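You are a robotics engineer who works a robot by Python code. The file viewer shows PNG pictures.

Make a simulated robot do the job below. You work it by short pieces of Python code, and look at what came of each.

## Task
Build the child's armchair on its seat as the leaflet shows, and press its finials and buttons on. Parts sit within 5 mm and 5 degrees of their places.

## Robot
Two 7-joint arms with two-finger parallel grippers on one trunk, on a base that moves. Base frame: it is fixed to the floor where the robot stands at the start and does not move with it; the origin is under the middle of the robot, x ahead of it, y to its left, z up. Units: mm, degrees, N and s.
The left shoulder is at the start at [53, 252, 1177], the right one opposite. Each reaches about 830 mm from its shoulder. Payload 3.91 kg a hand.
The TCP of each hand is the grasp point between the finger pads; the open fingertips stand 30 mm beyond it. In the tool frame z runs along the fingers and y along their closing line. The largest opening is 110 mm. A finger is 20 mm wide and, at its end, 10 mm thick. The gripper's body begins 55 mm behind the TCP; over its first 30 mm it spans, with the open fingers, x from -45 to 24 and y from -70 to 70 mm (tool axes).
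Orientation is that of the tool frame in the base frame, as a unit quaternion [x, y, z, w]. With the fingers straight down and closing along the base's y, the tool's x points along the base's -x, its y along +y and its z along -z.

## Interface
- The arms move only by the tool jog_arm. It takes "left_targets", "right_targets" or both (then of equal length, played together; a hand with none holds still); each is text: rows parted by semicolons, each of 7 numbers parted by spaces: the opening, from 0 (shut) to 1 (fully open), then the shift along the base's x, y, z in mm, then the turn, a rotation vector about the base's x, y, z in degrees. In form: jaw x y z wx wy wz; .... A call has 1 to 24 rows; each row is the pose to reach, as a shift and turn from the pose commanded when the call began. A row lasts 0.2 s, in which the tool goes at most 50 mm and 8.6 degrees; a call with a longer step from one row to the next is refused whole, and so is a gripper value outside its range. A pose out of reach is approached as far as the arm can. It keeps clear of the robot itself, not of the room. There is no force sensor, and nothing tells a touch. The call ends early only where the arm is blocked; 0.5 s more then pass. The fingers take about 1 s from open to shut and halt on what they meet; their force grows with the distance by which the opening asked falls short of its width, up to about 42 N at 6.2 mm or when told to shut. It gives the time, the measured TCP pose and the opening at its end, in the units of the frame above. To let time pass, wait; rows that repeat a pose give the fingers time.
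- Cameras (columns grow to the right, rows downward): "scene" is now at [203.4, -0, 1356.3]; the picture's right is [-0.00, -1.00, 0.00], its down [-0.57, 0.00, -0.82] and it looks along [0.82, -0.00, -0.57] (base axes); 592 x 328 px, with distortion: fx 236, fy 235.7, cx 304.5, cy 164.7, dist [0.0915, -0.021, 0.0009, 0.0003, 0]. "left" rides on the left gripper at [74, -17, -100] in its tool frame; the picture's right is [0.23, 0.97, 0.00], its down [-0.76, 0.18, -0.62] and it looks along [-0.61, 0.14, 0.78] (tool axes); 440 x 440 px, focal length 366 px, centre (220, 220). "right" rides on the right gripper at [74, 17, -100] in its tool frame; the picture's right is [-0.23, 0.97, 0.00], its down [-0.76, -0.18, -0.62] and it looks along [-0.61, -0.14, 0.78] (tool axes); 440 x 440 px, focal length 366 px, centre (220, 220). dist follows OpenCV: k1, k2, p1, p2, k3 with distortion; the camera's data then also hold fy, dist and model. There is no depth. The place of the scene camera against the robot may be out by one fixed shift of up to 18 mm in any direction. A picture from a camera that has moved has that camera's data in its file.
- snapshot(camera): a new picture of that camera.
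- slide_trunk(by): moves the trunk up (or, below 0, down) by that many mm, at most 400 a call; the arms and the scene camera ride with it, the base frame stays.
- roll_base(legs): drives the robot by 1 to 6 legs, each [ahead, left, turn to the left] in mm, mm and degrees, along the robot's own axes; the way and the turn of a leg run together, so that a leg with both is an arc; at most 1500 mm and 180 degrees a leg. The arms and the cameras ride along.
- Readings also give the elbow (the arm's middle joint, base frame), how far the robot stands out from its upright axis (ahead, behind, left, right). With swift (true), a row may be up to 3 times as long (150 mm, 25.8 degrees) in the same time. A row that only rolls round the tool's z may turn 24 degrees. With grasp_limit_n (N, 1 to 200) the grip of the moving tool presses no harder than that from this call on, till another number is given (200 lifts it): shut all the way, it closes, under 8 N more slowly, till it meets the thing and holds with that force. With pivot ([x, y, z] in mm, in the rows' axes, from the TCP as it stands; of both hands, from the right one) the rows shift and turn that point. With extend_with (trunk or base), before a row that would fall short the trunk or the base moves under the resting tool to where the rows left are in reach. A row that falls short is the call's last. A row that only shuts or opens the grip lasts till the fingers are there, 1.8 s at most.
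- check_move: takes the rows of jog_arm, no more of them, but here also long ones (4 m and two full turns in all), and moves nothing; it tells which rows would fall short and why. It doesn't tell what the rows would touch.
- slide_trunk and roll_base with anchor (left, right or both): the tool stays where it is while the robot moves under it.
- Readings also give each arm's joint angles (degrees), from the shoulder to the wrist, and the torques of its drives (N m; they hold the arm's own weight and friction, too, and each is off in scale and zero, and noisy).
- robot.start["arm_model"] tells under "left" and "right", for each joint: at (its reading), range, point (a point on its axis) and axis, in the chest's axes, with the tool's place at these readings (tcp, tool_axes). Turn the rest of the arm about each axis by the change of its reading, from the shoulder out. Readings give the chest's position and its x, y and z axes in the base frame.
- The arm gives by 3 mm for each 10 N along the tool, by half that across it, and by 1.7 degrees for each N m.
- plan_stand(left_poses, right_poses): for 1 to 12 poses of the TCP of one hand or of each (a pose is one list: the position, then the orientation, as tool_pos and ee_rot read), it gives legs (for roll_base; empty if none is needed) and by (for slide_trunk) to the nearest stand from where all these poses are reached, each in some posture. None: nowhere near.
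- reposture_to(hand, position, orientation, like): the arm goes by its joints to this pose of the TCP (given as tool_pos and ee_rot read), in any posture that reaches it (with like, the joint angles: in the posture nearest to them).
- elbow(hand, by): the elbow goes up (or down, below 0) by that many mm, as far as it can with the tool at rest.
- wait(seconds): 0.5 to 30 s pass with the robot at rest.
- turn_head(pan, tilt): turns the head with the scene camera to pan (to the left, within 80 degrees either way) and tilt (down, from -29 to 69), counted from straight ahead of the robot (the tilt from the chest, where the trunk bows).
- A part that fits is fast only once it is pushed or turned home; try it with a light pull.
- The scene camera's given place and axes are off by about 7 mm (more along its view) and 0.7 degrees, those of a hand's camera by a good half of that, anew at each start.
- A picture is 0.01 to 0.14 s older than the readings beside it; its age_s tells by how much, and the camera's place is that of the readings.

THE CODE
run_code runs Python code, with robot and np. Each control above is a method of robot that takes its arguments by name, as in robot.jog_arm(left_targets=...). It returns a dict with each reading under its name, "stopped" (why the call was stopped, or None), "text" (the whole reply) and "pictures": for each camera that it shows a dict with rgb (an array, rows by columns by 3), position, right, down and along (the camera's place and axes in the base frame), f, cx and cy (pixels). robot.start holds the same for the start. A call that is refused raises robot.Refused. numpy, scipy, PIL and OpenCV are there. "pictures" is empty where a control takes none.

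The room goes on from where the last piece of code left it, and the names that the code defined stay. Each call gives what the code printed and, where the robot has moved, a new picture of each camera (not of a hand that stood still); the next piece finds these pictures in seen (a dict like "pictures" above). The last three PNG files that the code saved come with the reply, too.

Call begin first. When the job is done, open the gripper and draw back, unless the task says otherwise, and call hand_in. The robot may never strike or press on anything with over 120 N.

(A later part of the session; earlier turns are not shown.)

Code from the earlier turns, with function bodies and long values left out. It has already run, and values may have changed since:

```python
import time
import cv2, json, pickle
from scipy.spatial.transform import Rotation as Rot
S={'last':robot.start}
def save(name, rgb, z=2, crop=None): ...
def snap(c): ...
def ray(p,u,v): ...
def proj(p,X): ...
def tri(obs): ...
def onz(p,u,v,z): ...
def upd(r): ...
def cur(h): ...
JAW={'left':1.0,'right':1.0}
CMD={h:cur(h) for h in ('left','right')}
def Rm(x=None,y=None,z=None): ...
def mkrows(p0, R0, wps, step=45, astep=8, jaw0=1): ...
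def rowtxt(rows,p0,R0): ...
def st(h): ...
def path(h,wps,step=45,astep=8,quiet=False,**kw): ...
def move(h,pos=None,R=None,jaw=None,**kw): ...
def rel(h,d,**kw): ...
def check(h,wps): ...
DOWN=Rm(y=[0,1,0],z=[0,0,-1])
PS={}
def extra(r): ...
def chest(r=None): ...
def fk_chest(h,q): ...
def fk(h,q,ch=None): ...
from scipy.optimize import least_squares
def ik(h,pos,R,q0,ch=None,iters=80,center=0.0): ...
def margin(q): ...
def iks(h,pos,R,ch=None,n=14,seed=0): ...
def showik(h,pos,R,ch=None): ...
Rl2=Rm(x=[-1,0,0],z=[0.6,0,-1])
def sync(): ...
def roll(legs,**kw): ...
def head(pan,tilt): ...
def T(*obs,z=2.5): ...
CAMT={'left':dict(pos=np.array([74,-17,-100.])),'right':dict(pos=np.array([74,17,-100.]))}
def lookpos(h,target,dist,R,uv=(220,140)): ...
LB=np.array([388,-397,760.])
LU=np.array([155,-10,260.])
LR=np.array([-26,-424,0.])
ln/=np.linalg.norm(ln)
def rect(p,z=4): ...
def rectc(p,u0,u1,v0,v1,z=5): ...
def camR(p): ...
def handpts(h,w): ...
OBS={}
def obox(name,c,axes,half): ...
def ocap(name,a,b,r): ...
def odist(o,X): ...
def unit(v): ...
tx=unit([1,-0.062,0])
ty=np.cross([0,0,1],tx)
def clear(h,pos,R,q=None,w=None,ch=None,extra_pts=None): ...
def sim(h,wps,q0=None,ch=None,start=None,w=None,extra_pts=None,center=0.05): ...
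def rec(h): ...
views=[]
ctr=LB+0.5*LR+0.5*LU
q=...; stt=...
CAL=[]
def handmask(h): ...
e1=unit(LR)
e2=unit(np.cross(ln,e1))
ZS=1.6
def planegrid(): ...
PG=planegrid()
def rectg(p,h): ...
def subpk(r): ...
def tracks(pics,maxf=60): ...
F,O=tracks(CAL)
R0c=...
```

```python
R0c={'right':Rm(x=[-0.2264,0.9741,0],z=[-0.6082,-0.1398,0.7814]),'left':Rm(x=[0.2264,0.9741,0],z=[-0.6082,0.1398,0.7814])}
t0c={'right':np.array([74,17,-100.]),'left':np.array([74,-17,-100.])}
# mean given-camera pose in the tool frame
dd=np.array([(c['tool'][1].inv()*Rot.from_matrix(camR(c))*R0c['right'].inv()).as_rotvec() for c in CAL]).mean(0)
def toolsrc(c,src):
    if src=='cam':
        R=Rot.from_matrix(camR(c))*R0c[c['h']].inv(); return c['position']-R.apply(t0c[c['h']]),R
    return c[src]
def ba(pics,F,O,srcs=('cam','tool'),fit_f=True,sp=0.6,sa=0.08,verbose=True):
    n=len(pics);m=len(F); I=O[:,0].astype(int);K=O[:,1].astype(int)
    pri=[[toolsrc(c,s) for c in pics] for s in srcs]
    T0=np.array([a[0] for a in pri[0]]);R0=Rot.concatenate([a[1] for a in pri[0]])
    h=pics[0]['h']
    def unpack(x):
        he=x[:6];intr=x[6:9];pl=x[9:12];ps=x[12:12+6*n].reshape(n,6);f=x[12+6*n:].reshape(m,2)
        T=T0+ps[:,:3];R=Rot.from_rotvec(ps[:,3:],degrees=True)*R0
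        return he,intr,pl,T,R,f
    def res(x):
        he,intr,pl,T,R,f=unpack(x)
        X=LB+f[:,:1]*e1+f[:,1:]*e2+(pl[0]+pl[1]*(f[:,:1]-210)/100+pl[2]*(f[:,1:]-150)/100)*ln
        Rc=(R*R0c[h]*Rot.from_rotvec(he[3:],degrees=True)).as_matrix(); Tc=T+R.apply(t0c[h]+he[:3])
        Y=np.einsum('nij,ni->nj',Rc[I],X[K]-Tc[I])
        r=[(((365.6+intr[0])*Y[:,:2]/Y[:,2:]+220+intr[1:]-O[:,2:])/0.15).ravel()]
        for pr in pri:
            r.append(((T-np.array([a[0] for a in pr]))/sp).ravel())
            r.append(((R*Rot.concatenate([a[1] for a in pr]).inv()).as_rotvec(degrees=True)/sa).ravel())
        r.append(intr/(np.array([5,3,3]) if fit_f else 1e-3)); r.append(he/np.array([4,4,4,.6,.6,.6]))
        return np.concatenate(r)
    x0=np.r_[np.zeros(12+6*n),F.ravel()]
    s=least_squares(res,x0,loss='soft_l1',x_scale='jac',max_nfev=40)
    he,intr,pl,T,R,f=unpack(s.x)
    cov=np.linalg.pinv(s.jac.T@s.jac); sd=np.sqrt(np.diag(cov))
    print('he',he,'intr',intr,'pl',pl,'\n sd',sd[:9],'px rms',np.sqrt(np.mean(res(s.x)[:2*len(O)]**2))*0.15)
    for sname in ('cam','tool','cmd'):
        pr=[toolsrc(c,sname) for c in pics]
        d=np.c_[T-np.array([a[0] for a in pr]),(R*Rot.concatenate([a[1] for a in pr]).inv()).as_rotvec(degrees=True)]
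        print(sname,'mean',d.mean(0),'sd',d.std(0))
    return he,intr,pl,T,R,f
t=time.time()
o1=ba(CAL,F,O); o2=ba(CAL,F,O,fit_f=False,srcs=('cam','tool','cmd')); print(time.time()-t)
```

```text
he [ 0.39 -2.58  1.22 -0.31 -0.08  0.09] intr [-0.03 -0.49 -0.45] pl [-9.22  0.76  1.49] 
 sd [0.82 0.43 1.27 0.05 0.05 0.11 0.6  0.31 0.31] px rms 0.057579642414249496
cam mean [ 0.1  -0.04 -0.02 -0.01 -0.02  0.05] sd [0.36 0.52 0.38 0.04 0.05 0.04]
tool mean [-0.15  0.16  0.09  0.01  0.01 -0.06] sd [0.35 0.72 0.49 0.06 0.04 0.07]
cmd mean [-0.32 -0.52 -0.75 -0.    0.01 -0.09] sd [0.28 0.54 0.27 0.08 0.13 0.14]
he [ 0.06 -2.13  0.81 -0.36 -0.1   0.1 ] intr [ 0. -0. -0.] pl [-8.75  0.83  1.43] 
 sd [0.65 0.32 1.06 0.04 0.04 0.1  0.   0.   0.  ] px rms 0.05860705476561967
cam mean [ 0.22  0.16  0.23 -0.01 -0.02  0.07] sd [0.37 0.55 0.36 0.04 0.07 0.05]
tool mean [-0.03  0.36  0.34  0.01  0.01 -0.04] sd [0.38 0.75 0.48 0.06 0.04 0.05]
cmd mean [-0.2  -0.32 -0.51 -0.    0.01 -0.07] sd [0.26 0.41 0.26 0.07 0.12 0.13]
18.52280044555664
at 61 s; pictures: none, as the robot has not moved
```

```python
print(sim('right',[([250,-700,1050],Rl2),([230,-900,1100],Rl2)]))
path('right',[([250,-700,1050],Rl2),([230,-900,1100],Rl2)])
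viewsL=[]
ctr=LB+0.35*LR+0.5*LU
for (rz,ry,roll_,d,du) in [(-10,0,0,330,0.1),(-35,0,0,300,0),(15,0,0,300,0),(-10,25,0,300,0),(-10,0,-45,300,0),(-20,-10,-80,280,0),(-10,0,0,240,0),(-10,0,45,300,0),(0,10,80,280,0.),(-10,-15,0,260,0)]:
    R=Rot.from_euler('z',rz,degrees=True)*Rot.from_euler('y',ry,degrees=True)*Rl2
    vd=R.apply(CAMT['left']['R']@unit([0,-0.2,1]))
    R=Rot.from_rotvec(vd*np.radians(roll_))*R
    viewsL.append((lookpos('left',ctr+du*LR,d,R),R))
stt=CMD['left'];q=None
for v in [([330,-200,1100],Rl2)]+viewsL:
    o=sim('left',[v],q0=q,start=stt); print(np.round(v[0]),o); stt=v;q=o['q']
```

```text
{'err': 0.0, 'margin': 4, 'q': array([ 106.,  106.,  -70.,  117.,  -88.,   71., -168.]), 'near': {'leaf': 103, 'table': 207, 'sill': 651, 'wall': 711}}
right pos [ 230.3 -900.3 1097.9] cmd [ 230. -900. 1100.] angerr [0.22 0.11 0.06] w 110.2 q [120.9, 105.4, -81.7, 116.7, -90.4, 75.7, -168.4]
[ 330 -200 1100] {'err': 0.0, 'margin': 9, 'q': array([126.,  42., -90., 124.,  73., -88.,  83.]), 'near': {'leaf': 238, 'table': 321, 'sill': 708, 'wall': 756}}
[ 294. -581. 1024.] {'err': 0.0, 'margin': 0, 'q': array([118., -23., -94.,  72.,  66., -83.,  88.]), 'near': {'leaf': 169, 'table': 247, 'sill': 708, 'wall': 757}}
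[ 338. -484. 1008.] {'err': 0.0, 'margin': 5, 'q': array([113.,   2., -92.,  93.,  64., -71.,  61.]), 'near': {'leaf': 108, 'table': 228, 'sill': 646, 'wall': 704}}
[ 329. -598. 1008.] {'err': 144.4, 'margin': 0, 'q': array([112., -23., -91.,  48.,  60., -93.,  97.]), 'near': {'leaf': 112, 'table': 228, 'sill': 650, 'wall': 709}}
[ 383. -551. 1054.] {'err': 122.0, 'margin': 0, 'q': array([118., -23., -84.,  33.,  85., -92.,  51.]), 'near': {'leaf': 114, 'table': 235, 'sill': 625, 'wall': 650}}
[ 317. -522.  999.] {'err': 29.7, 'margin': 0, 'q': array([102.,  -2., -89.,  98.,  38., -76., 130.]), 'near': {'leaf': 118, 'table': 190, 'sill': 636, 'wall': 675}}
[ 321. -490.  950.] {'err': 0.0, 'margin': 24, 'q': array([ 62.,   8., -69., 107.,  -3., -55., 132.]), 'near': {'leaf': 103, 'table': 130, 'sill': 674, 'wall': 733}}
[ 371. -543.  975.] {'err': 0.0, 'margin': 6, 'q': array([102., -17., -84.,  66.,  48., -84.,  73.]), 'near': {'leaf': 79, 'table': 132, 'sill': 630, 'wall': 690}}
[ 317. -560. 1003.] {'err': 96.5, 'margin': 0, 'q': array([ 112.,  -23.,  -95.,   58.,   57., -100.,   43.]), 'near': {'leaf': 87, 'table': 192, 'sill': 634, 'wall': 694}}
[ 349. -592. 1001.] {'err': 241.5, 'margin': 0, 'q': array([ 107.,  -23.,  -94.,   38.,   49., -114.,    7.]), 'near': {'leaf': 101, 'table': 188, 'sill': 620, 'wall': 674}}
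[ 334. -538.  956.] {'err': 233.3, 'margin': 0, 'q': array([ 98., -14., -93.,  83.,  30., -87.,  89.]), 'near': {'leaf': 101, 'table': 172, 'sill': 623, 'wall': 674}}
at 63 s; pictures: scene, right
```

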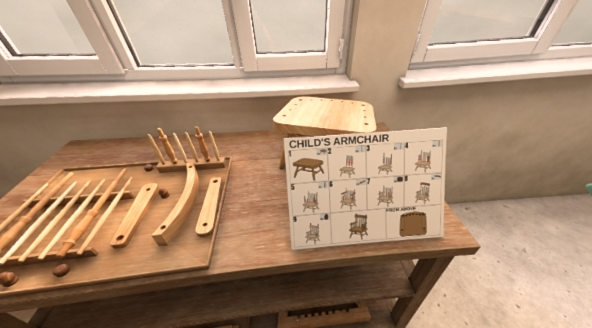

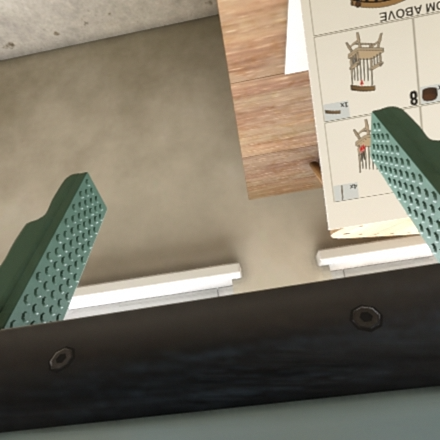

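```python
roll([[0,-330,0]])
stt=CMD['left'];q=None
for v in [([300,-450,1100],Rl2)]+viewsL:
    o=sim('left',[v],q0=q,start=stt); print(np.round(v[0]),o); stt=v;q=o['q']
p=head(10,35); PS['s3']=p; save('a',p['rgb'],2.5)
```

```text
base [-154.8, -677.7, -0.1] None []
[ 300 -450 1100] {'err': 0.0, 'margin': 9, 'q': array([124.,  58., -86., 132.,  74., -88.,  74.]), 'near': {'leaf': 212, 'table': 323, 'sill': 722, 'wall': 770}}
[ 294. -581. 1024.] {'err': 0.0, 'margin': 11, 'q': array([116.,  36., -92., 130.,  61., -85.,  85.]), 'near': {'leaf': 169, 'table': 247, 'sill': 708, 'wall': 765}}
[ 338. -484. 1008.] {'err': 0.0, 'margin': 14, 'q': array([109.,  58., -88., 123.,  72., -64.,  34.]), 'near': {'leaf': 108, 'table': 228, 'sill': 646, 'wall': 704}}
[ 329. -598. 1008.] {'err': 0.0, 'margin': 18, 'q': array([113.,  25., -93., 117.,  60., -97., 106.]), 'near': {'leaf': 112, 'table': 228, 'sill': 650, 'wall': 709}}
[ 383. -551. 1054.] {'err': 0.0, 'margin': 22, 'q': array([120.,  30., -90.,  94.,  92., -90.,  53.]), 'near': {'leaf': 114, 'table': 235, 'sill': 625, 'wall': 661}}
[ 317. -522.  999.] {'err': 0.0, 'margin': 11, 'q': array([ 95.,  59., -80., 133.,  48., -59., 108.]), 'near': {'leaf': 118, 'table': 190, 'sill': 636, 'wall': 675}}
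[ 321. -490.  950.] {'err': 0.0, 'margin': 11, 'q': array([ 54.,  67., -57., 127.,  22., -19., 129.]), 'near': {'leaf': 103, 'table': 130, 'sill': 674, 'wall': 733}}
[ 371. -543.  975.] {'err': 0.0, 'margin': 17, 'q': array([ 99.,  40., -82., 116.,  52., -81.,  66.]), 'near': {'leaf': 79, 'table': 132, 'sill': 630, 'wall': 690}}
[ 317. -560. 1003.] {'err': 0.0, 'margin': 17, 'q': array([ 120.,   27., -103.,  123.,   57.,  -98.,   52.]), 'near': {'leaf': 87, 'table': 192, 'sill': 634, 'wall': 694}}
[ 349. -592. 1001.] {'err': 0.0, 'margin': 15, 'q': array([ 128.,    8., -115.,  104.,   70., -100.,   27.]), 'near': {'leaf': 101, 'table': 188, 'sill': 620, 'wall': 676}}
[ 334. -538.  956.] {'err': 0.0, 'margin': 14, 'q': array([ 99.,  46., -94., 130.,  28., -77.,  83.]), 'near': {'leaf': 101, 'table': 172, 'sill': 623, 'wall': 679}}
at 68 s; pictures: scene, right, left, a.png
```

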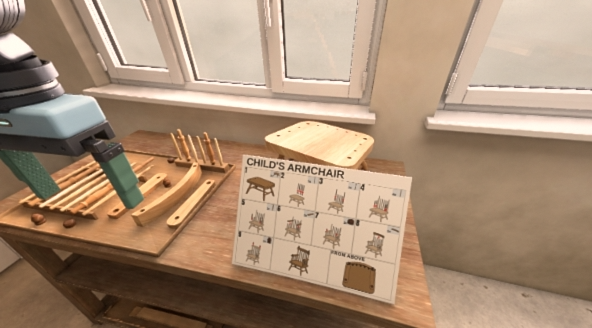

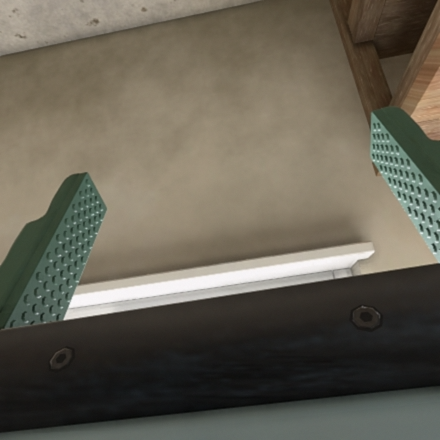

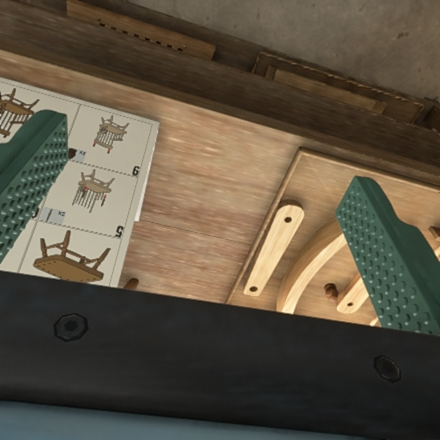

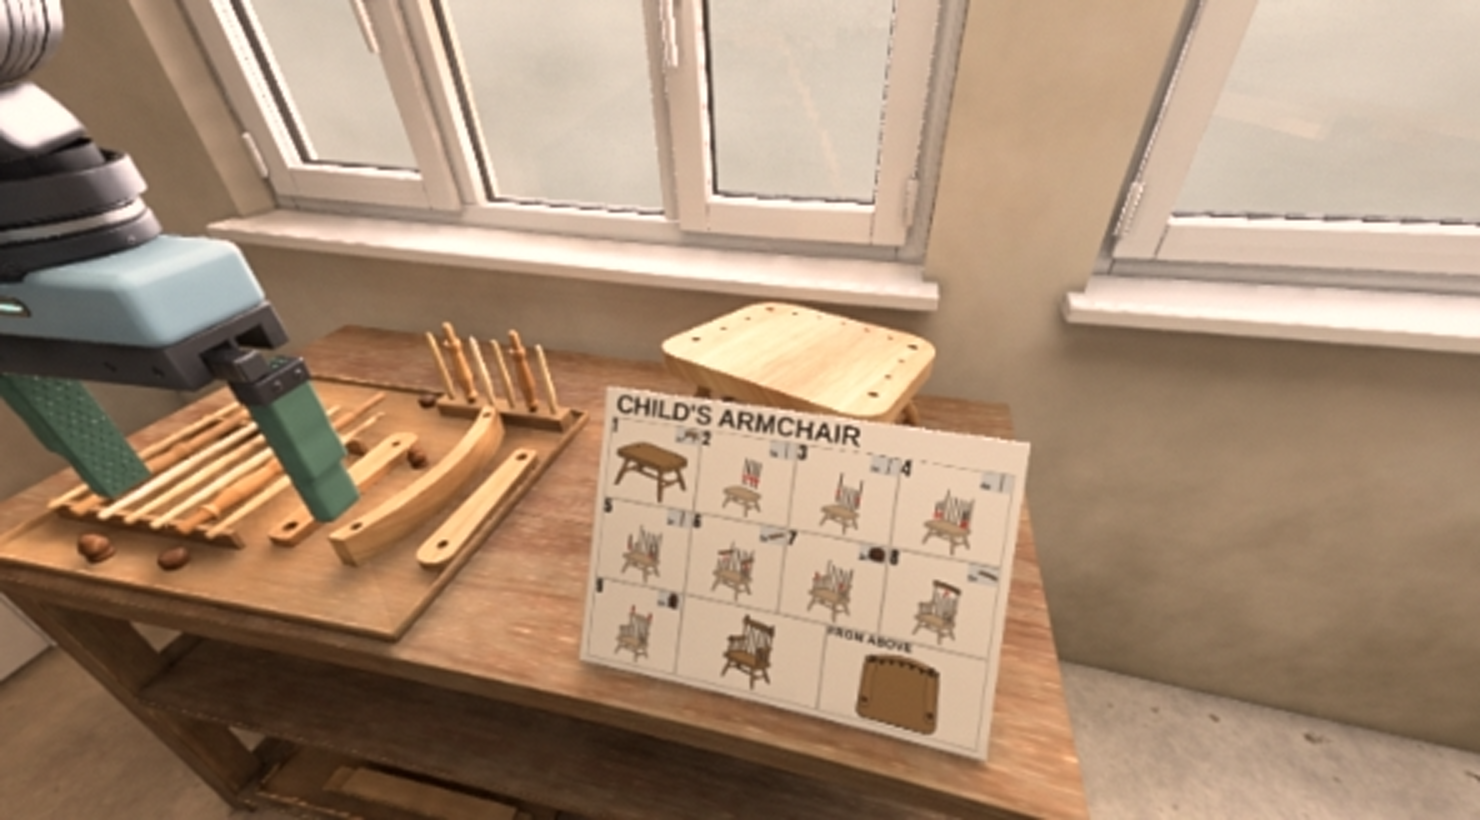

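```python
move('left',[300,-450,1100],Rl2,quiet=True)
CALL=[]
for v in viewsL:
    if not move('left',*v,quiet=True): break
    upd(robot.wait(seconds=0.5))
    CALL.append(rec('left'))
move('left',[300,-450,1100],Rl2)
def ba2(pics,F,O,sp=0.55,sa=0.06,groups=None):
    n=len(pics);m=len(F); I=O[:,0].astype(int);K=O[:,1].astype(int)
    pri={s:(np.array([toolsrc(c,s)[0] for c in pics]),Rot.concatenate([toolsrc(c,s)[1] for c in pics])) for s in ('cam','tool','cmd')}
    T0,R0=pri['tool']; hi=np.array([0 if c['h']=='right' else 1 for c in pics])
    Rc0=Rot.concatenate([R0c[c['h']] for c in pics]); tc0=np.array([t0c[c['h']] for c in pics])
    def unpack(x):
        he=x[:12].reshape(2,6);off=x[12:18].reshape(2,3);pl=x[18:21];ps=x[21:21+6*n].reshape(n,6);f=x[21+6*n:].reshape(m,2)
        return he,off,pl,T0+ps[:,:3],Rot.from_rotvec(ps[:,3:],degrees=True)*R0,f
    def res(x):
        he,off,pl,T,R,f=unpack(x)
        X=LB+f[:,:1]*e1+f[:,1:]*e2+(pl[0]+pl[1]*(f[:,:1]-210)/100+pl[2]*(f[:,1:]-150)/100)*ln
        Rc=(R*Rc0*Rot.from_rotvec(he[hi,3:],degrees=True)).as_matrix(); Tc=T+R.apply(tc0+he[hi,:3])
        Y=np.einsum('nij,ni->nj',Rc[I],X[K]-Tc[I])
        r=[((365.6*Y[:,:2]/Y[:,2:]+219.5-O[:,2:])/0.12).ravel()]
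        for s,(a,b) in dict(cam=(0.6,sa),tool=(0.6,sa),cmd=(0.4,0.15)).items():
            r.append(((T-pri[s][0]-(off[hi] if s=='cmd' else 0))/a).ravel())
            r.append(((R*pri[s][1].inv()).as_rotvec(degrees=True)/b).ravel())
        r.append((he/np.array([3,3,3,.5,.5,.5])).ravel()); r.append(off.ravel()/1.0)
        return np.concatenate(r)
    s=least_squares(res,np.r_[np.zeros(21+6*n),F.ravel()],loss='soft_l1',x_scale='jac',max_nfev=25)
    he,off,pl,T,R,f=unpack(s.x); sd=np.sqrt(np.diag(np.linalg.pinv(s.jac.T@s.jac)))
    print('he',he,'\nsd',sd[:12],'off',off,'pl',pl,'px rms',np.sqrt(np.mean(res(s.x)[:2*len(O)]**2))*0.12)
    for k in (0,1):
      for sname in pri:
        d=np.c_[T-pri[sname][0],(R*pri[sname][1].inv()).as_rotvec(degrees=True)][hi==k]
        print(k,sname,'mean',d.mean(0),'sd',d.std(0))
    return he,off,pl,T,R,f
F,O=tracks(CAL+CALL); print(len(F),np.bincount(O[:,0].astype(int)))
o3=ba2(CAL+CALL,F,O)
```

```text
left pos [ 300.5 -450.3 1099.5] cmd [ 300. -450. 1100.] angerr [-0.19  0.   -0.17] w 109.9 q [128.0, 57.8, -91.4, 132.2, 74.7, -84.6, 75.2]
128 [80 82 66 76 72 64 47 77 57 48 88 82 62 67 65 66 52 69 63 65]
he [[-0.05 -0.4   0.03 -0.02 -0.07  0.09]
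 [ 0.27  0.39  1.62  0.06  0.08  0.11]] 
sd [0.57 0.34 0.85 0.05 0.05 0.09 0.58 0.35 0.89 0.06 0.05 0.09] off [[-0.59 -1.24 -0.87]
 [ 0.39  0.35 -0.47]] pl [0.22 0.09 0.7 ] px rms 0.7732337897143294
0 cam mean [-0.25 -0.99 -0.39  0.01  0.   -0.08] sd [0.88 1.19 0.54 0.17 0.09 0.2 ]
0 tool mean [-0.49 -0.79 -0.28  0.03  0.03 -0.19] sd [0.85 1.41 0.85 0.17 0.1  0.26]
0 cmd mean [-0.66 -1.48 -1.12  0.02  0.03 -0.22] sd [0.7  0.98 0.9  0.17 0.18 0.29]
1 cam mean [-0.4   0.36 -1.18  0.11  0.05  0.09] sd [1.02 1.84 1.1  0.12 0.18 0.17]
1 tool mean [-0.28  0.59 -1.03  0.14  0.11  0.17] sd [1.13 1.34 1.1  0.13 0.17 0.21]
1 cmd mean [ 0.68  0.4  -0.94  0.04  0.13  0.16] sd [0.98 1.36 1.43 0.14 0.2  0.21]
at 93 s; pictures: scene, left
```

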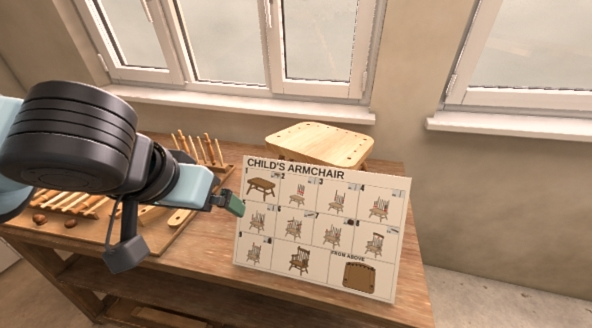

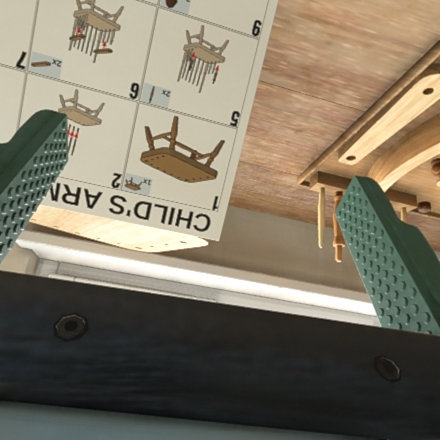

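```python
def gn(res,x0,iters=8,robust=2.0,eps=1e-4,nrob=None):
    x=np.array(x0,float)
    for it in range(iters):
        r=res(x); J=np.empty((len(r),len(x)))
        for i in range(len(x)):
            xx=x.copy();xx[i]+=eps;J[:,i]=(res(xx)-r)/eps
        w=np.ones(len(r))
        if robust and it>=2:
            w=1/np.sqrt(1+(r/robust)**2)
            if nrob is not None: w[nrob:]=1
        Jw=J*w[:,None]; H=Jw.T@Jw+1e-9*np.eye(len(x)); dx=-np.linalg.solve(H,Jw.T@(r*w)); x+=dx
        if np.abs(dx).max()<1e-3 and it>=3: break
    class o: pass
    o.x=x;o.jac=Jw;o.r=res(x);o.sd=np.sqrt(np.abs(np.diag(np.linalg.inv(H)))); return o
_ls=least_squares
least_squares=lambda res,x0,**kw: gn(res,x0,iters=6)
o3=ba2(CAL+CALL,F,O)
least_squares=_ls
```

```text
he [[ 0.44 -2.48  0.45 -0.32 -0.09  0.1 ]
 [-0.97  2.48  1.99  0.33  0.16  0.03]] 
sd [0.34 0.18 0.54 0.02 0.03 0.05 0.32 0.17 0.56 0.02 0.02 0.05] off [[-0.28 -0.56 -0.71]
 [ 1.03  0.03  0.19]] pl [-8.5   0.75  1.51] px rms 0.6485917947335119
0 cam mean [ 0.11 -0.1   0.01 -0.01 -0.02  0.05] sd [0.4  0.63 0.37 0.04 0.06 0.04]
0 tool mean [-0.13  0.1   0.13  0.01  0.01 -0.06] sd [0.4  0.75 0.46 0.07 0.04 0.07]
0 cmd mean [-0.3  -0.59 -0.72 -0.    0.01 -0.09] sd [0.27 0.32 0.26 0.08 0.13 0.13]
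1 cam mean [-0.01 -0.   -0.08 -0.01 -0.03 -0.03] sd [0.83 0.59 0.63 0.05 0.07 0.04]
1 tool mean [0.11 0.22 0.07 0.02 0.02 0.05] sd [0.75 0.63 0.44 0.06 0.05 0.08]
1 cmd mean [ 1.08  0.04  0.16 -0.08  0.05  0.04] sd [0.35 0.24 0.33 0.12 0.14 0.15]
at 93 s; pictures: none, as the robot has not moved
```

```python
HE={'right':o3[0][0].copy(),'left':o3[0][1].copy()}
OFFS={'left':[], 'right':[]}
def sync():
    for h in ('left','right'): CMD[h]=cur(h); OFFS[h]=[]
def camat(h,T,R):
    Rc=(R*R0c[h]*Rot.from_rotvec(HE[h][3:],degrees=True)).as_matrix()
    return dict(position=T+R.apply(t0c[h]+HE[h][:3]),right=Rc[:,0],down=Rc[:,1],along=Rc[:,2],f=365.6,cx=219.5,cy=219.5)
def shot(h,free=True,settle=True):
    if settle: upd(robot.wait(seconds=0.5))
    c=rec(h); tc,Rc=toolsrc(c,'cam'); tt,Rt=c['tool']
    Tm=(tc+tt)/2; Rm_=Rot.concatenate([Rc,Rt]).mean()
    if free:
        OFFS[h].append(Tm-c['cmd'][0]); off=np.mean(OFFS[h],0)
        T=0.65*(c['cmd'][0]+off)+0.35*Tm
    else: T=Tm
    p=camat(h,T,Rm_); p.update(rgb=c['rgb'],h=h,T=T,R=Rm_,raw=c,Tm=Tm); return p
Rs=Rm(x=[0,-1,0],z=[0,0,-1])
print(CMD['right'][0],sim('right',[([120,-1230,1050],DOWN),([80,-1230,1000],Rs)]))
print(check('right',[([120,-1230,1050],DOWN),([80,-1230,1000],Rs)]))
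```

```text
[  230.7 -1228.4  1097.3] {'err': 90.7, 'margin': 0, 'q': array([ 113.,  117.,  -89.,  125.,  -89.,   92., -172.]), 'near': {'table': 422, 'leaf': 428, 'sill': 761, 'wall': 811}}
right hand would fall short: row 2 (row 2: joint 7 at its end (1 is at the shoulder); short by 62.0 mm and 88.0 degrees; another posture of the arm reaches the last pose; with extend_with the robot looks for a place from which the rows are in reach)
at 93 s; pictures: scene
```

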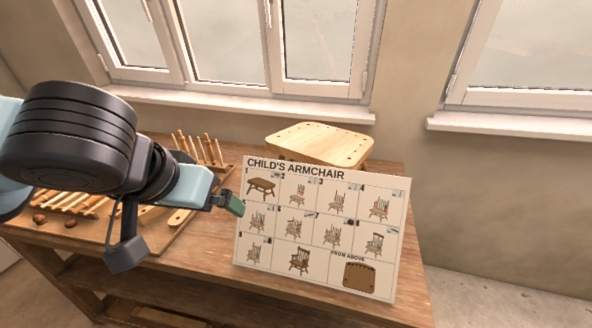

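```python
FWD=Rm(x=[1,0,0],z=[0,0,-1])
Rs=Rm(x=[0,1,0],z=[0,0,-1]); Rs2=Rm(x=[0.7,-0.7,0],z=[0,0,-1])
w=[([200,-1180,1050],DOWN),([200,-1150,1030],Rs),([200,-1100,1030],FWD),([200,-1050,1030],Rs2)]
print(sim('right',w)); print(check('right',w))
```

```text
{'err': 0.0, 'margin': 5, 'q': array([ 94.,  81., -63., 130., -86.,  99.,  93.]), 'near': {'leaf': 281, 'table': 283, 'sill': 709, 'wall': 744}}
right hand would fall short: row 4 (row 4: joint 7 at its end (1 is at the shoulder); short by 16.0 mm and 102.0 degrees; another posture of the arm reaches the last pose; with extend_with the robot looks for a place from which the rows are in reach)
at 93 s; pictures: scene
```

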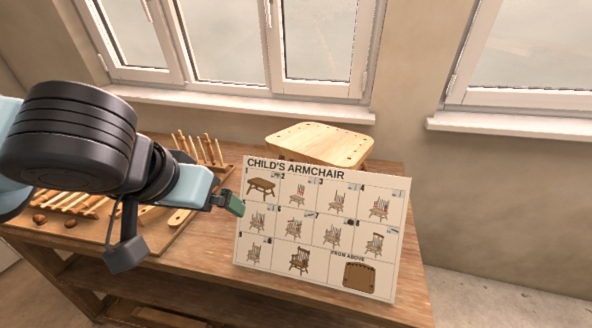

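```python
def path(h,wps,step=45,astep=8,quiet=False,**kw):
    p0,R0=CMD[h]
    wps=[(w[0] if w[0] is not None else p0,(w[1] if len(w)>1 and w[1] is not None else R0),(w[2] if len(w)>2 and w[2] is not None else JAW[h])) for w in wps]
    rows=mkrows(p0,R0,wps,step,astep)
    ok=True
    while rows:
        p0,R0=CMD[h]; n=0
        while n<min(24,len(rows)) and (rows[n][1]*R0.inv()).magnitude()<np.radians(140): n+=1
        ch,rows=rows[:n],rows[n:]
        r=upd(robot.jog_arm(**{h+'_targets':rowtxt(ch,p0,R0)},**kw))
        JAW[h]=ch[-1][2]
        ex=extra(r)
        if r['stopped'] or ex: print('!!',r['stopped'],ex)
        if r['stopped'] or any(('short' in e or 'block' in e) for e in ex):
            CMD[h]=cur(h); OFFS[h]=[]; ok=False; break
        CMD[h]=(ch[-1][0],ch[-1][1])
    if not quiet: st(h)
    return ok
path('right',w[:2]); path('right',w[2:])
pb=shot('right'); save('a',pb['rgb'],2.5)
```

```text
right pos [  200.  -1148.1  1031.7] cmd [  200. -1150.  1030.] angerr [ 0.16  0.16 -0.16] w 110.2 q [107.4, 91.9, -78.4, 119.5, -86.2, 96.2, -62.2]
right pos [  199.9 -1049.5  1030.2] cmd [  200. -1050.  1030.] angerr [-0.24 -0.27 -0.28] w 110.2 q [101.7, 81.6, -72.7, 129.8, -86.4, 96.9, 93.4]
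at 101 s; pictures: scene, right, a.png
```

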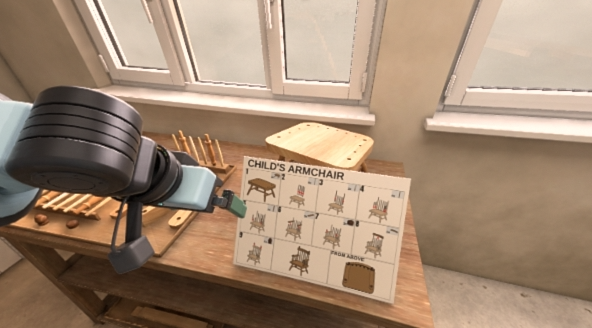

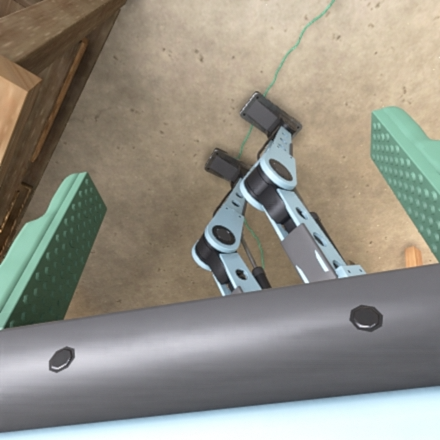

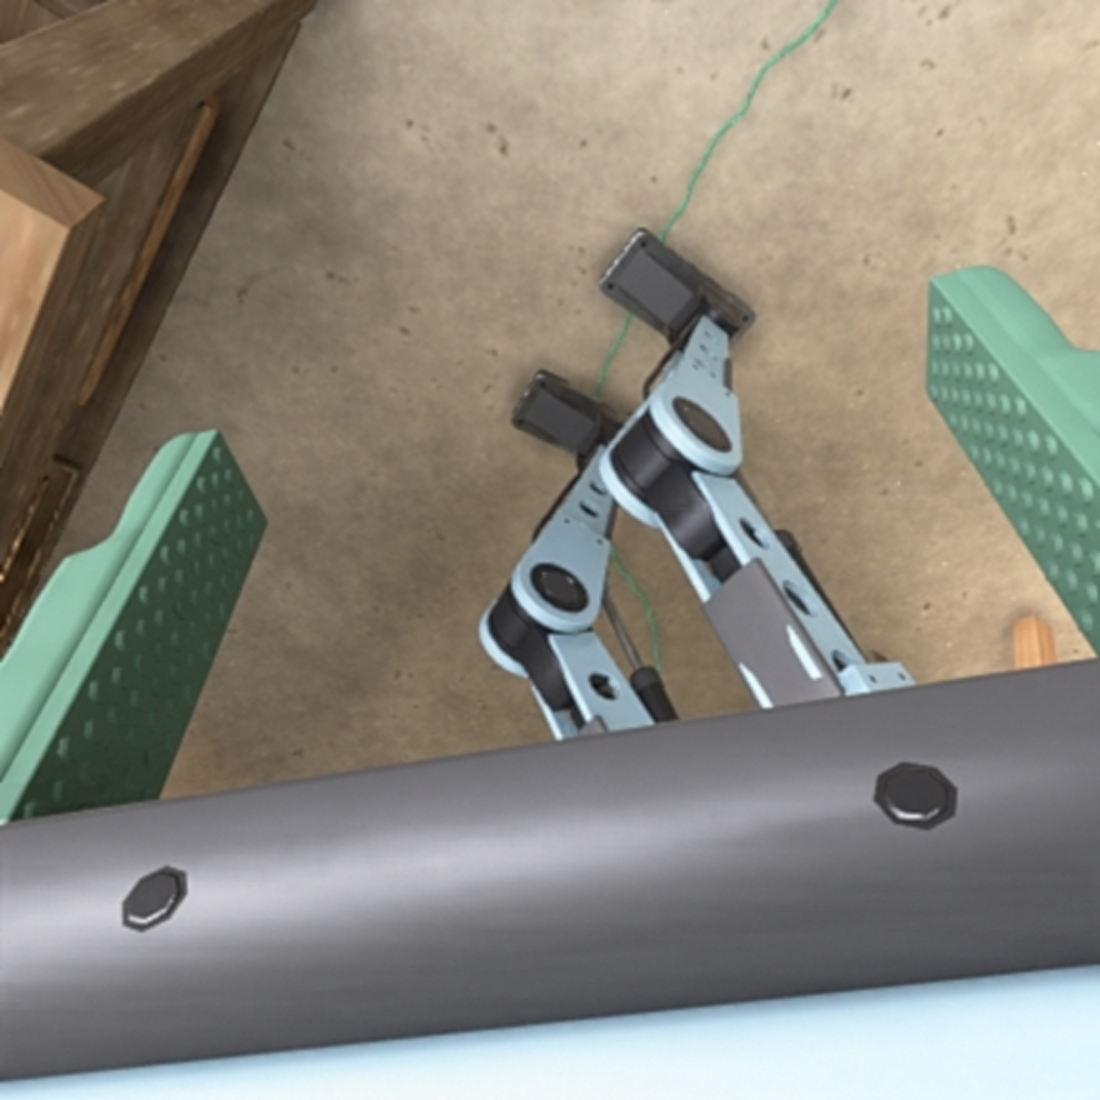

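```python
move('right',[160,-1150,930],Rm(x=[0.25,-1,0],z=[0,0.2,-1]))
pb2=shot('right'); save('a',pb2['rgb'],2.5)
print(onz(pb,600/2.5,288/2.5,20),onz(pb,642/2.5,228/2.5,20),onz(pb,513/2.5,420/2.5,20),onz(pb,755/2.5,315/2.5,20), S['last']['robot x, y, heading'])
```

```text
right pos [  159.8 -1150.2   931.6] cmd [  160. -1150.   930.] angerr [ 0.   -0.21 -0.04] w 110.2 q [88.6, 99.8, -82.8, 119.7, -83.1, 70.9, 93.1]
[ -55.81 -749.43   20.  ] [ -57.24 -839.53   20.  ] [ -58.64 -525.25   20.  ] [-246.5  -824.01   20.  ] [-154.8, -677.4, -0.1]
at 103 s; pictures: scene, right, a.png
```

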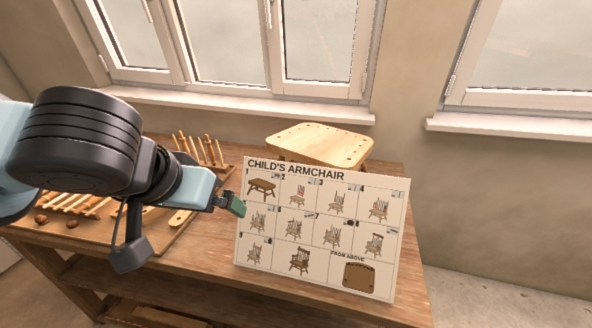

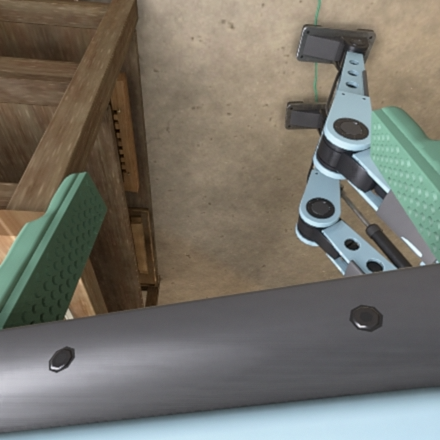

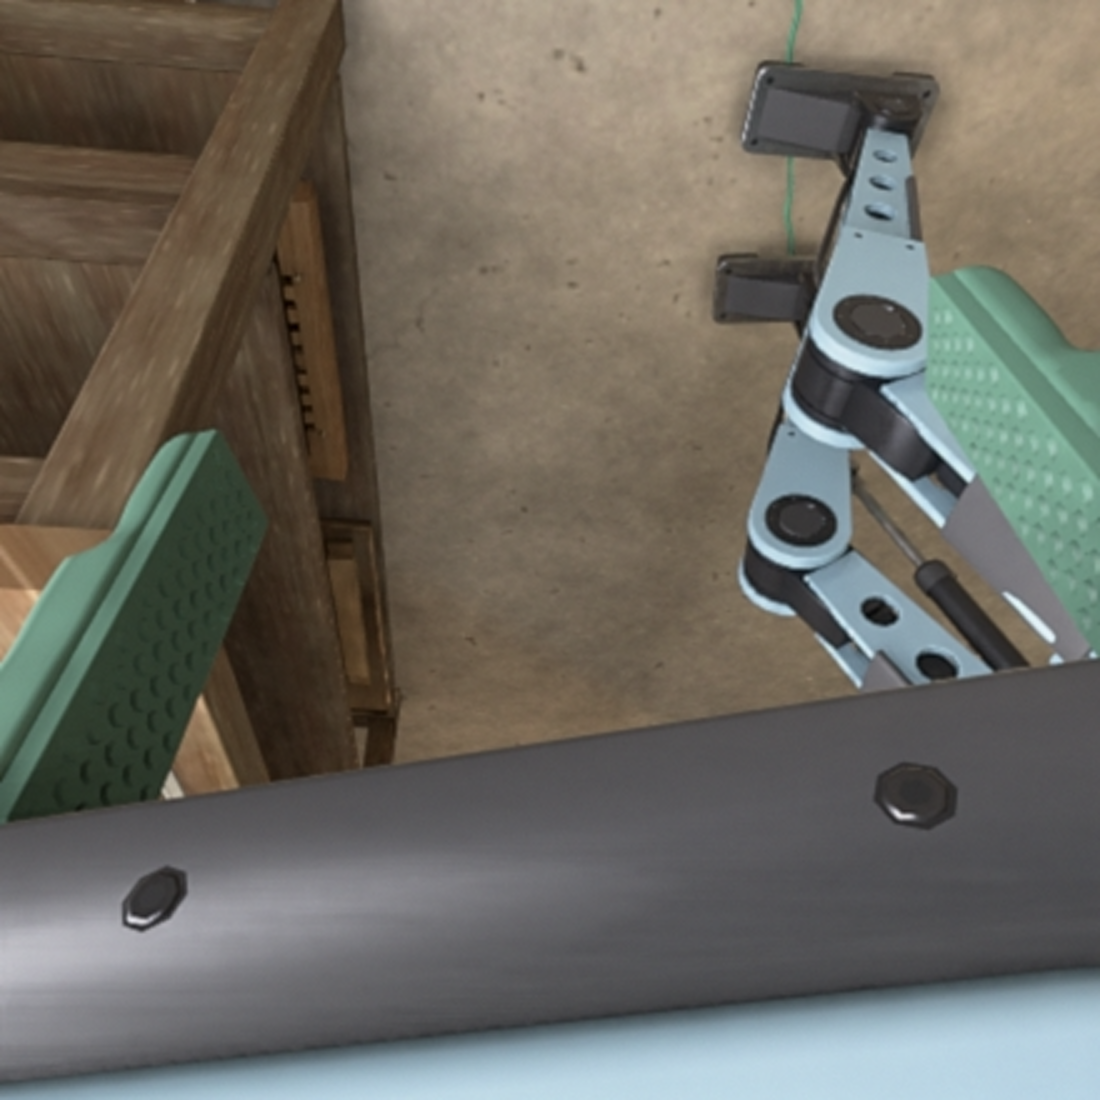

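```python
print(tri([(pb,702/2.5,423/2.5),(pb2,877/2.5,322/2.5)]),tri([(pb,557/2.5,587/2.5),(pb2,801/2.5,521/2.5)]))
Rv=Rm(x=[0.3,-0.5,-0.7],z=[-0.35,0.5,-0.6])
w=[([230,-1150,1000],Rv)]
print(sim('right',w),check('right',w))
Rv=Rm(x=[0.6,-0.8,0],z=[-0.25,0.3,-1])
w=[([200,-1150,1000],Rv)]
print(sim('right',w),check('right',w))
if path('right',w):
    pb3=shot('right'); save('a',pb3['rgb'],2.5)
```

```text
(array([ -84.63, -833.02,  446.24]), [0.3, 0.3]) (array([ -81.66, -602.06,  438.86]), [0.7, 0.7])
{'err': 0.0, 'margin': 7, 'q': array([ 93.,  76., -76.,  80., -54., 108.,  66.]), 'near': {'table': 292, 'leaf': 326, 'sill': 652, 'wall': 687}} every row is in reach
{'err': 0.0, 'margin': 18, 'q': array([ 91.,  87., -71., 104., -71.,  97.,  71.]), 'near': {'table': 294, 'leaf': 342, 'sill': 711, 'wall': 754}} every row is in reach
right pos [  200.7 -1149.   1001.1] cmd [  200. -1150.  1000.] angerr [ 0.04 -0.25  0.12] w 110.2 q [93.5, 87.3, -72.9, 104.3, -71.4, 97.4, 71.2]
at 105 s; pictures: scene, right, a.png
```

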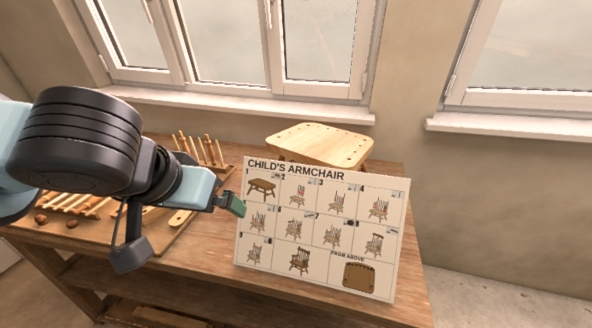

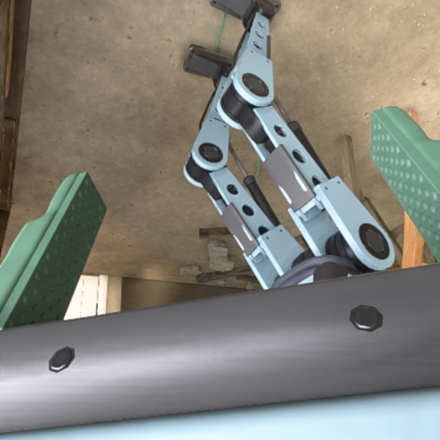

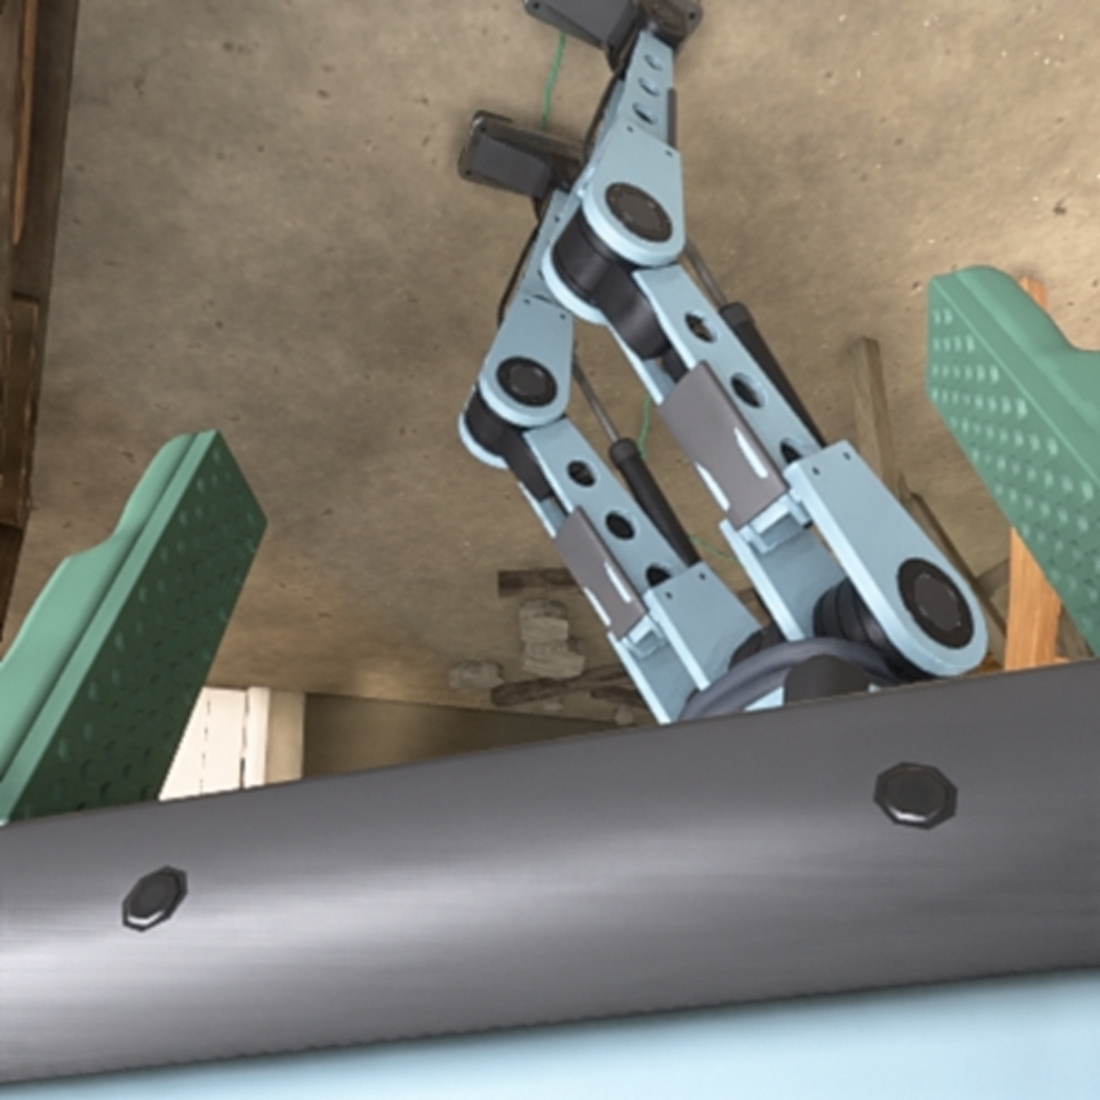

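```python
def RP(pitch,yaw=0):
    # camera on top; tool z pitched down by pitch, heading yaw
    return Rot.from_euler('z',yaw,degrees=True)*Rot.from_euler('y',pitch,degrees=True)*Rm(x=[0,0,1],z=[1,0,0])
print(onz(PS['s0'],215/2.5,610/2.5,0),onz(PS['s0'],335/2.5,450/2.5,0),onz(PS['s0'],65/2.5,815/2.5,0))
w=[([250,-1050,1080],FWD),([340,-930,1170],RP(45))]
print(sim('right',w),check('right',w))
wl=[([260,-350,1150],Rl2),([230,-330,1150],DOWN)]
print(sim('left',wl),check('left',wl))
```

```text
[ 735.85 1201.34    0.  ] [1169.81 1152.34    0.  ] [ 370.27 1237.23    0.  ]
{'err': 0.0, 'margin': 12, 'q': array([ 122.,   60.,  -79.,  129., -115.,   86.,   68.]), 'near': {'leaf': 202, 'table': 307, 'sill': 670, 'wall': 697}} every row is in reach
{'err': 0.0, 'margin': 6, 'q': array([ 129.,   71.,  -81.,  119.,  108., -109.,   51.]), 'near': {'leaf': 228, 'table': 337, 'sill': 736, 'wall': 782}} every row is in reach
at 105 s; pictures: scene
```

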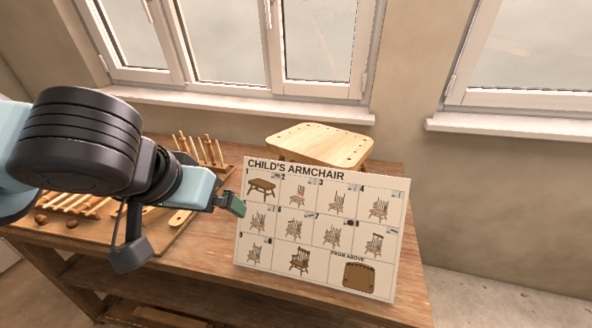

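```python
path('right',w)
wl=[([260,-380,1100],Rl2),([230,-380,1080],DOWN),([230,-380,1080],Rm(x=[0,-1,0],z=[0,0,-1])),([230,-380,1080],FWD),([340,-425,1170],RP(45))]
o=sim('left',wl);print(o)
if o['err']<1 and min(o['near'].values())>80: path('left',wl)
roll([[0,330,0],[180,0,0]])
t0=S['last']['time_s']
print(S['last']['stands out'],S['last']['chest position'],S['last']['trunk travel left (down, up)'])
p=head(-15,40); PS['s4']=p; save('a',p['rgb'],2.5)
```

```text
right pos [ 339.8 -930.5 1170.5] cmd [ 340. -930. 1170.] angerr [ 0.3  -0.28 -0.12] w 110.2 q [113.0, 58.2, -66.4, 128.9, -116.2, 91.7, 65.7]
{'err': 155.5, 'margin': 0, 'q': array([141.,  61., -99., 129.,  69., -77., 172.]), 'near': {'leaf': 215, 'table': 307, 'sill': 700, 'wall': 728}}
base [26.1, -348.6, 0.0] None []
[521.0, 280.0, 582.0, 591.0] [59.8, -350.3, 1190.4] [-442.0, 72.0]
at 115 s; pictures: scene, right, left, a.png
```

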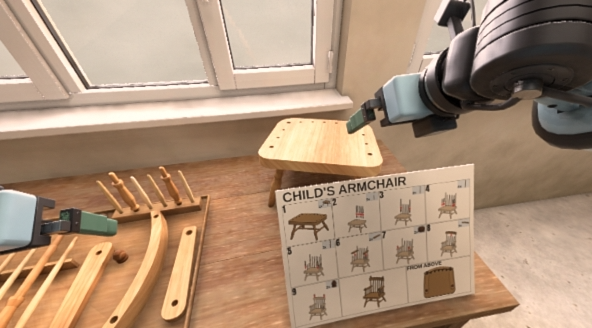

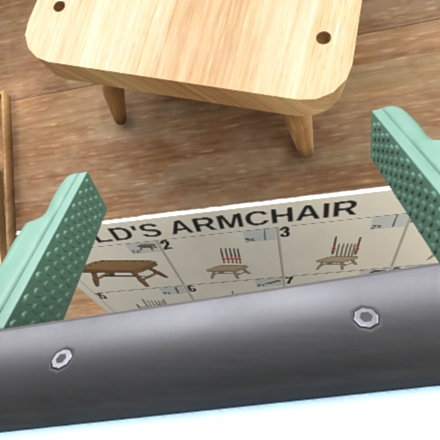

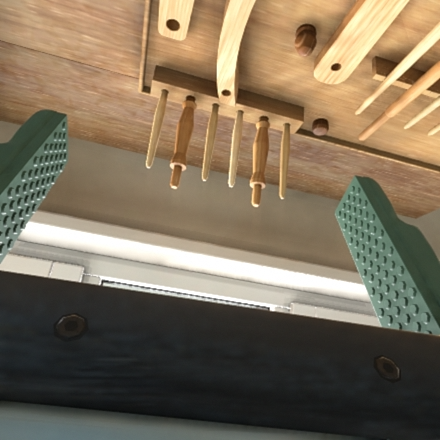

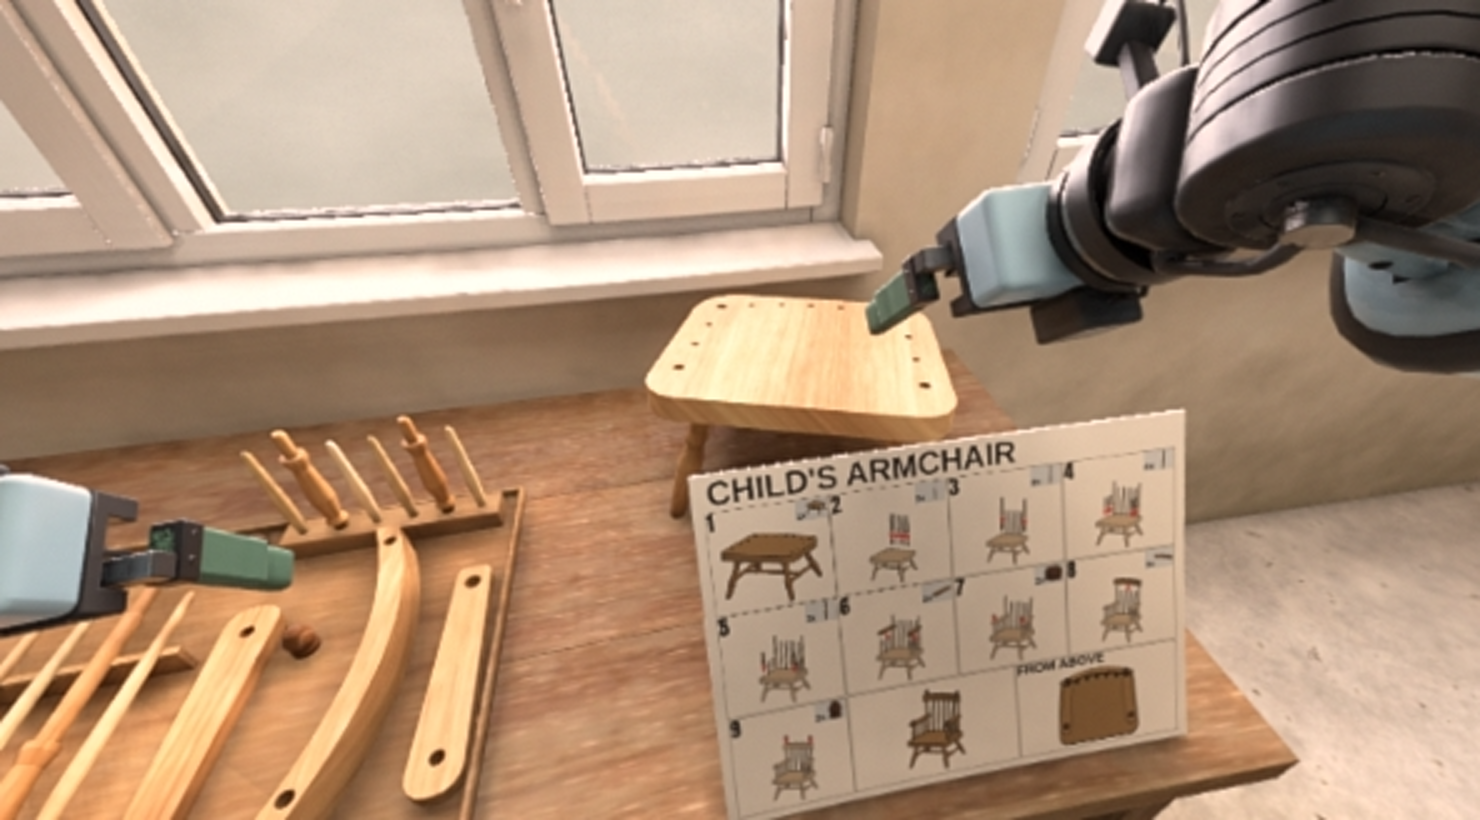

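```python
wl=[([420,-50,1080],DOWN),([420,-50,1080],Rm(x=[0,1,0],z=[0,0,-1])),([420,-50,1080],FWD),([510,-60,1170],RP(45))]
o=sim('left',wl);print(o)
if o['err']<1 and min(o['near'].values())>80: path('left',wl)
for i in range(2):
    t0=S['last']['time_s']; roll([[45,0,0]]); print(S['last']['time_s']-t0)
```

```text
{'err': 0.0, 'margin': 13, 'q': array([ 124.,   68.,  -79.,  131.,   68.,  -84., -117.]), 'near': {'leaf': 240, 'table': 300, 'sill': 561, 'wall': 581}}
left pos [ 510.5  -60.7 1171.5] cmd [ 510.  -60. 1170.] angerr [-0.11 -0.13 -0.04] w 109.9 q [128.0, 67.7, -80.6, 130.5, 69.7, -83.5, -116.9]
base [73.5, -352.3, 0.2] None []
1.5
base [120.7, -350.8, -0.1] None []
1.5
at 126 s; pictures: scene, right, left
```

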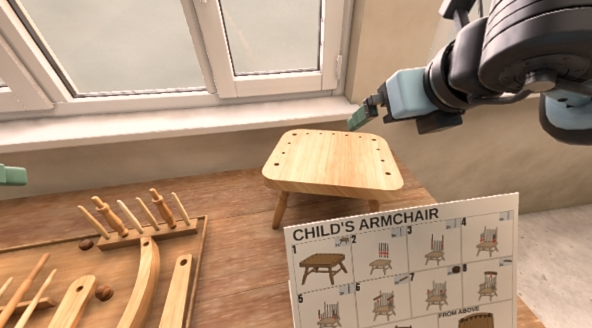

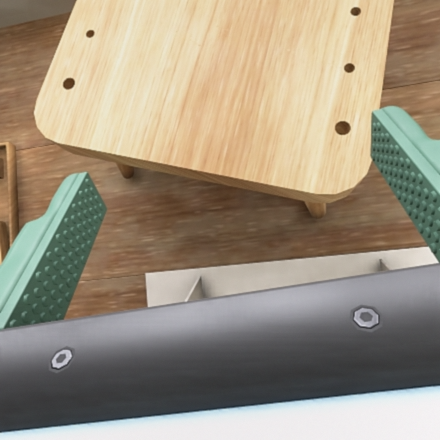

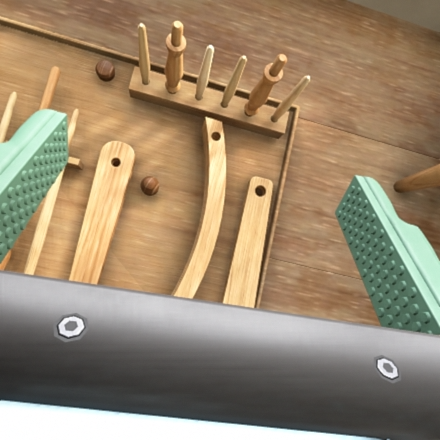

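```python
cb=unit([0.925,-0.38,-0.09]); cl=unit([0.38,0.925,0]); cn=np.cross(cb,cl); print(cn)
obox('seat',np.array([800,-590,945])-cn*20,[cb,cl,cn],[165,170,22])
SV=[]
for tg,d,pit,yaw in [((830,-600,940),380,30,-10),((900,-620,935),260,30,-20),((890,-520,935),210,30,10),((830,-700,935),210,30,-35),((800,-480,945),220,45,10),((730,-680,945),230,50,-20),((880,-620,935),260,50,30),((860,-600,935),300,10,0)]:
    R=RP(pit,yaw); SV.append((lookpos('right',tg,d,R,uv=(230,130)),R))
stt=CMD['right'];q=None
for v in SV:
    o=sim('right',[v],q0=q,start=stt); print(np.round(v[0]),o); stt=v;q=o['q']
```

```text
[ 0.08 -0.03  1.  ]
[ 661. -579. 1134.] {'err': 0.0, 'margin': 15, 'q': array([ 114.,   51.,  -82.,  128., -143.,   91.,   83.]), 'near': {'leaf': 111, 'seat': 154, 'table': 361, 'sill': 377}}
[ 805. -586. 1032.] {'err': 0.0, 'margin': 13, 'q': array([ 113.,   35., -100.,   92., -151.,   74.,   92.]), 'near': {'seat': 65, 'leaf': 66, 'sill': 194, 'wall': 240}}
[ 818. -530.  991.] {'err': 0.0, 'margin': 11, 'q': array([ 107.,   37.,  -97.,   89., -152.,   44.,   73.]), 'near': {'seat': 21, 'leaf': 31, 'sill': 175, 'table': 218}}
[ 772. -656.  991.] {'err': 0.0, 'margin': 6, 'q': array([ 111.,   39., -104.,   95., -153.,   83.,  103.]), 'near': {'seat': 21, 'leaf': 25, 'sill': 185, 'table': 218}}
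[ 742. -488. 1027.] {'err': 0.0, 'margin': 13, 'q': array([ 116.,   37.,  -97.,  102., -129.,   62.,   68.]), 'near': {'seat': 27, 'leaf': 44, 'sill': 208, 'table': 221}}
[ 680. -660. 1042.] {'err': 0.0, 'margin': 29, 'q': array([ 117.,   57.,  -93.,  115., -127.,   82.,   81.]), 'near': {'seat': 47, 'leaf': 69, 'table': 252, 'sill': 273}}
[ 827. -652. 1061.] {'err': 0.0, 'margin': 32, 'q': array([111.,  44., -81.,  68., -90.,  57.,  -7.]), 'near': {'seat': 64, 'leaf': 86, 'sill': 172, 'wall': 203}}
[ 699. -603. 1014.] {'err': 106.6, 'margin': 0, 'q': array([  64.,   53.,  -56.,  125., -164.,   64.,   75.]), 'near': {'leaf': -30, 'seat': 18, 'sill': 184, 'table': 202}}
at 126 s; pictures: none, as the robot has not moved
```

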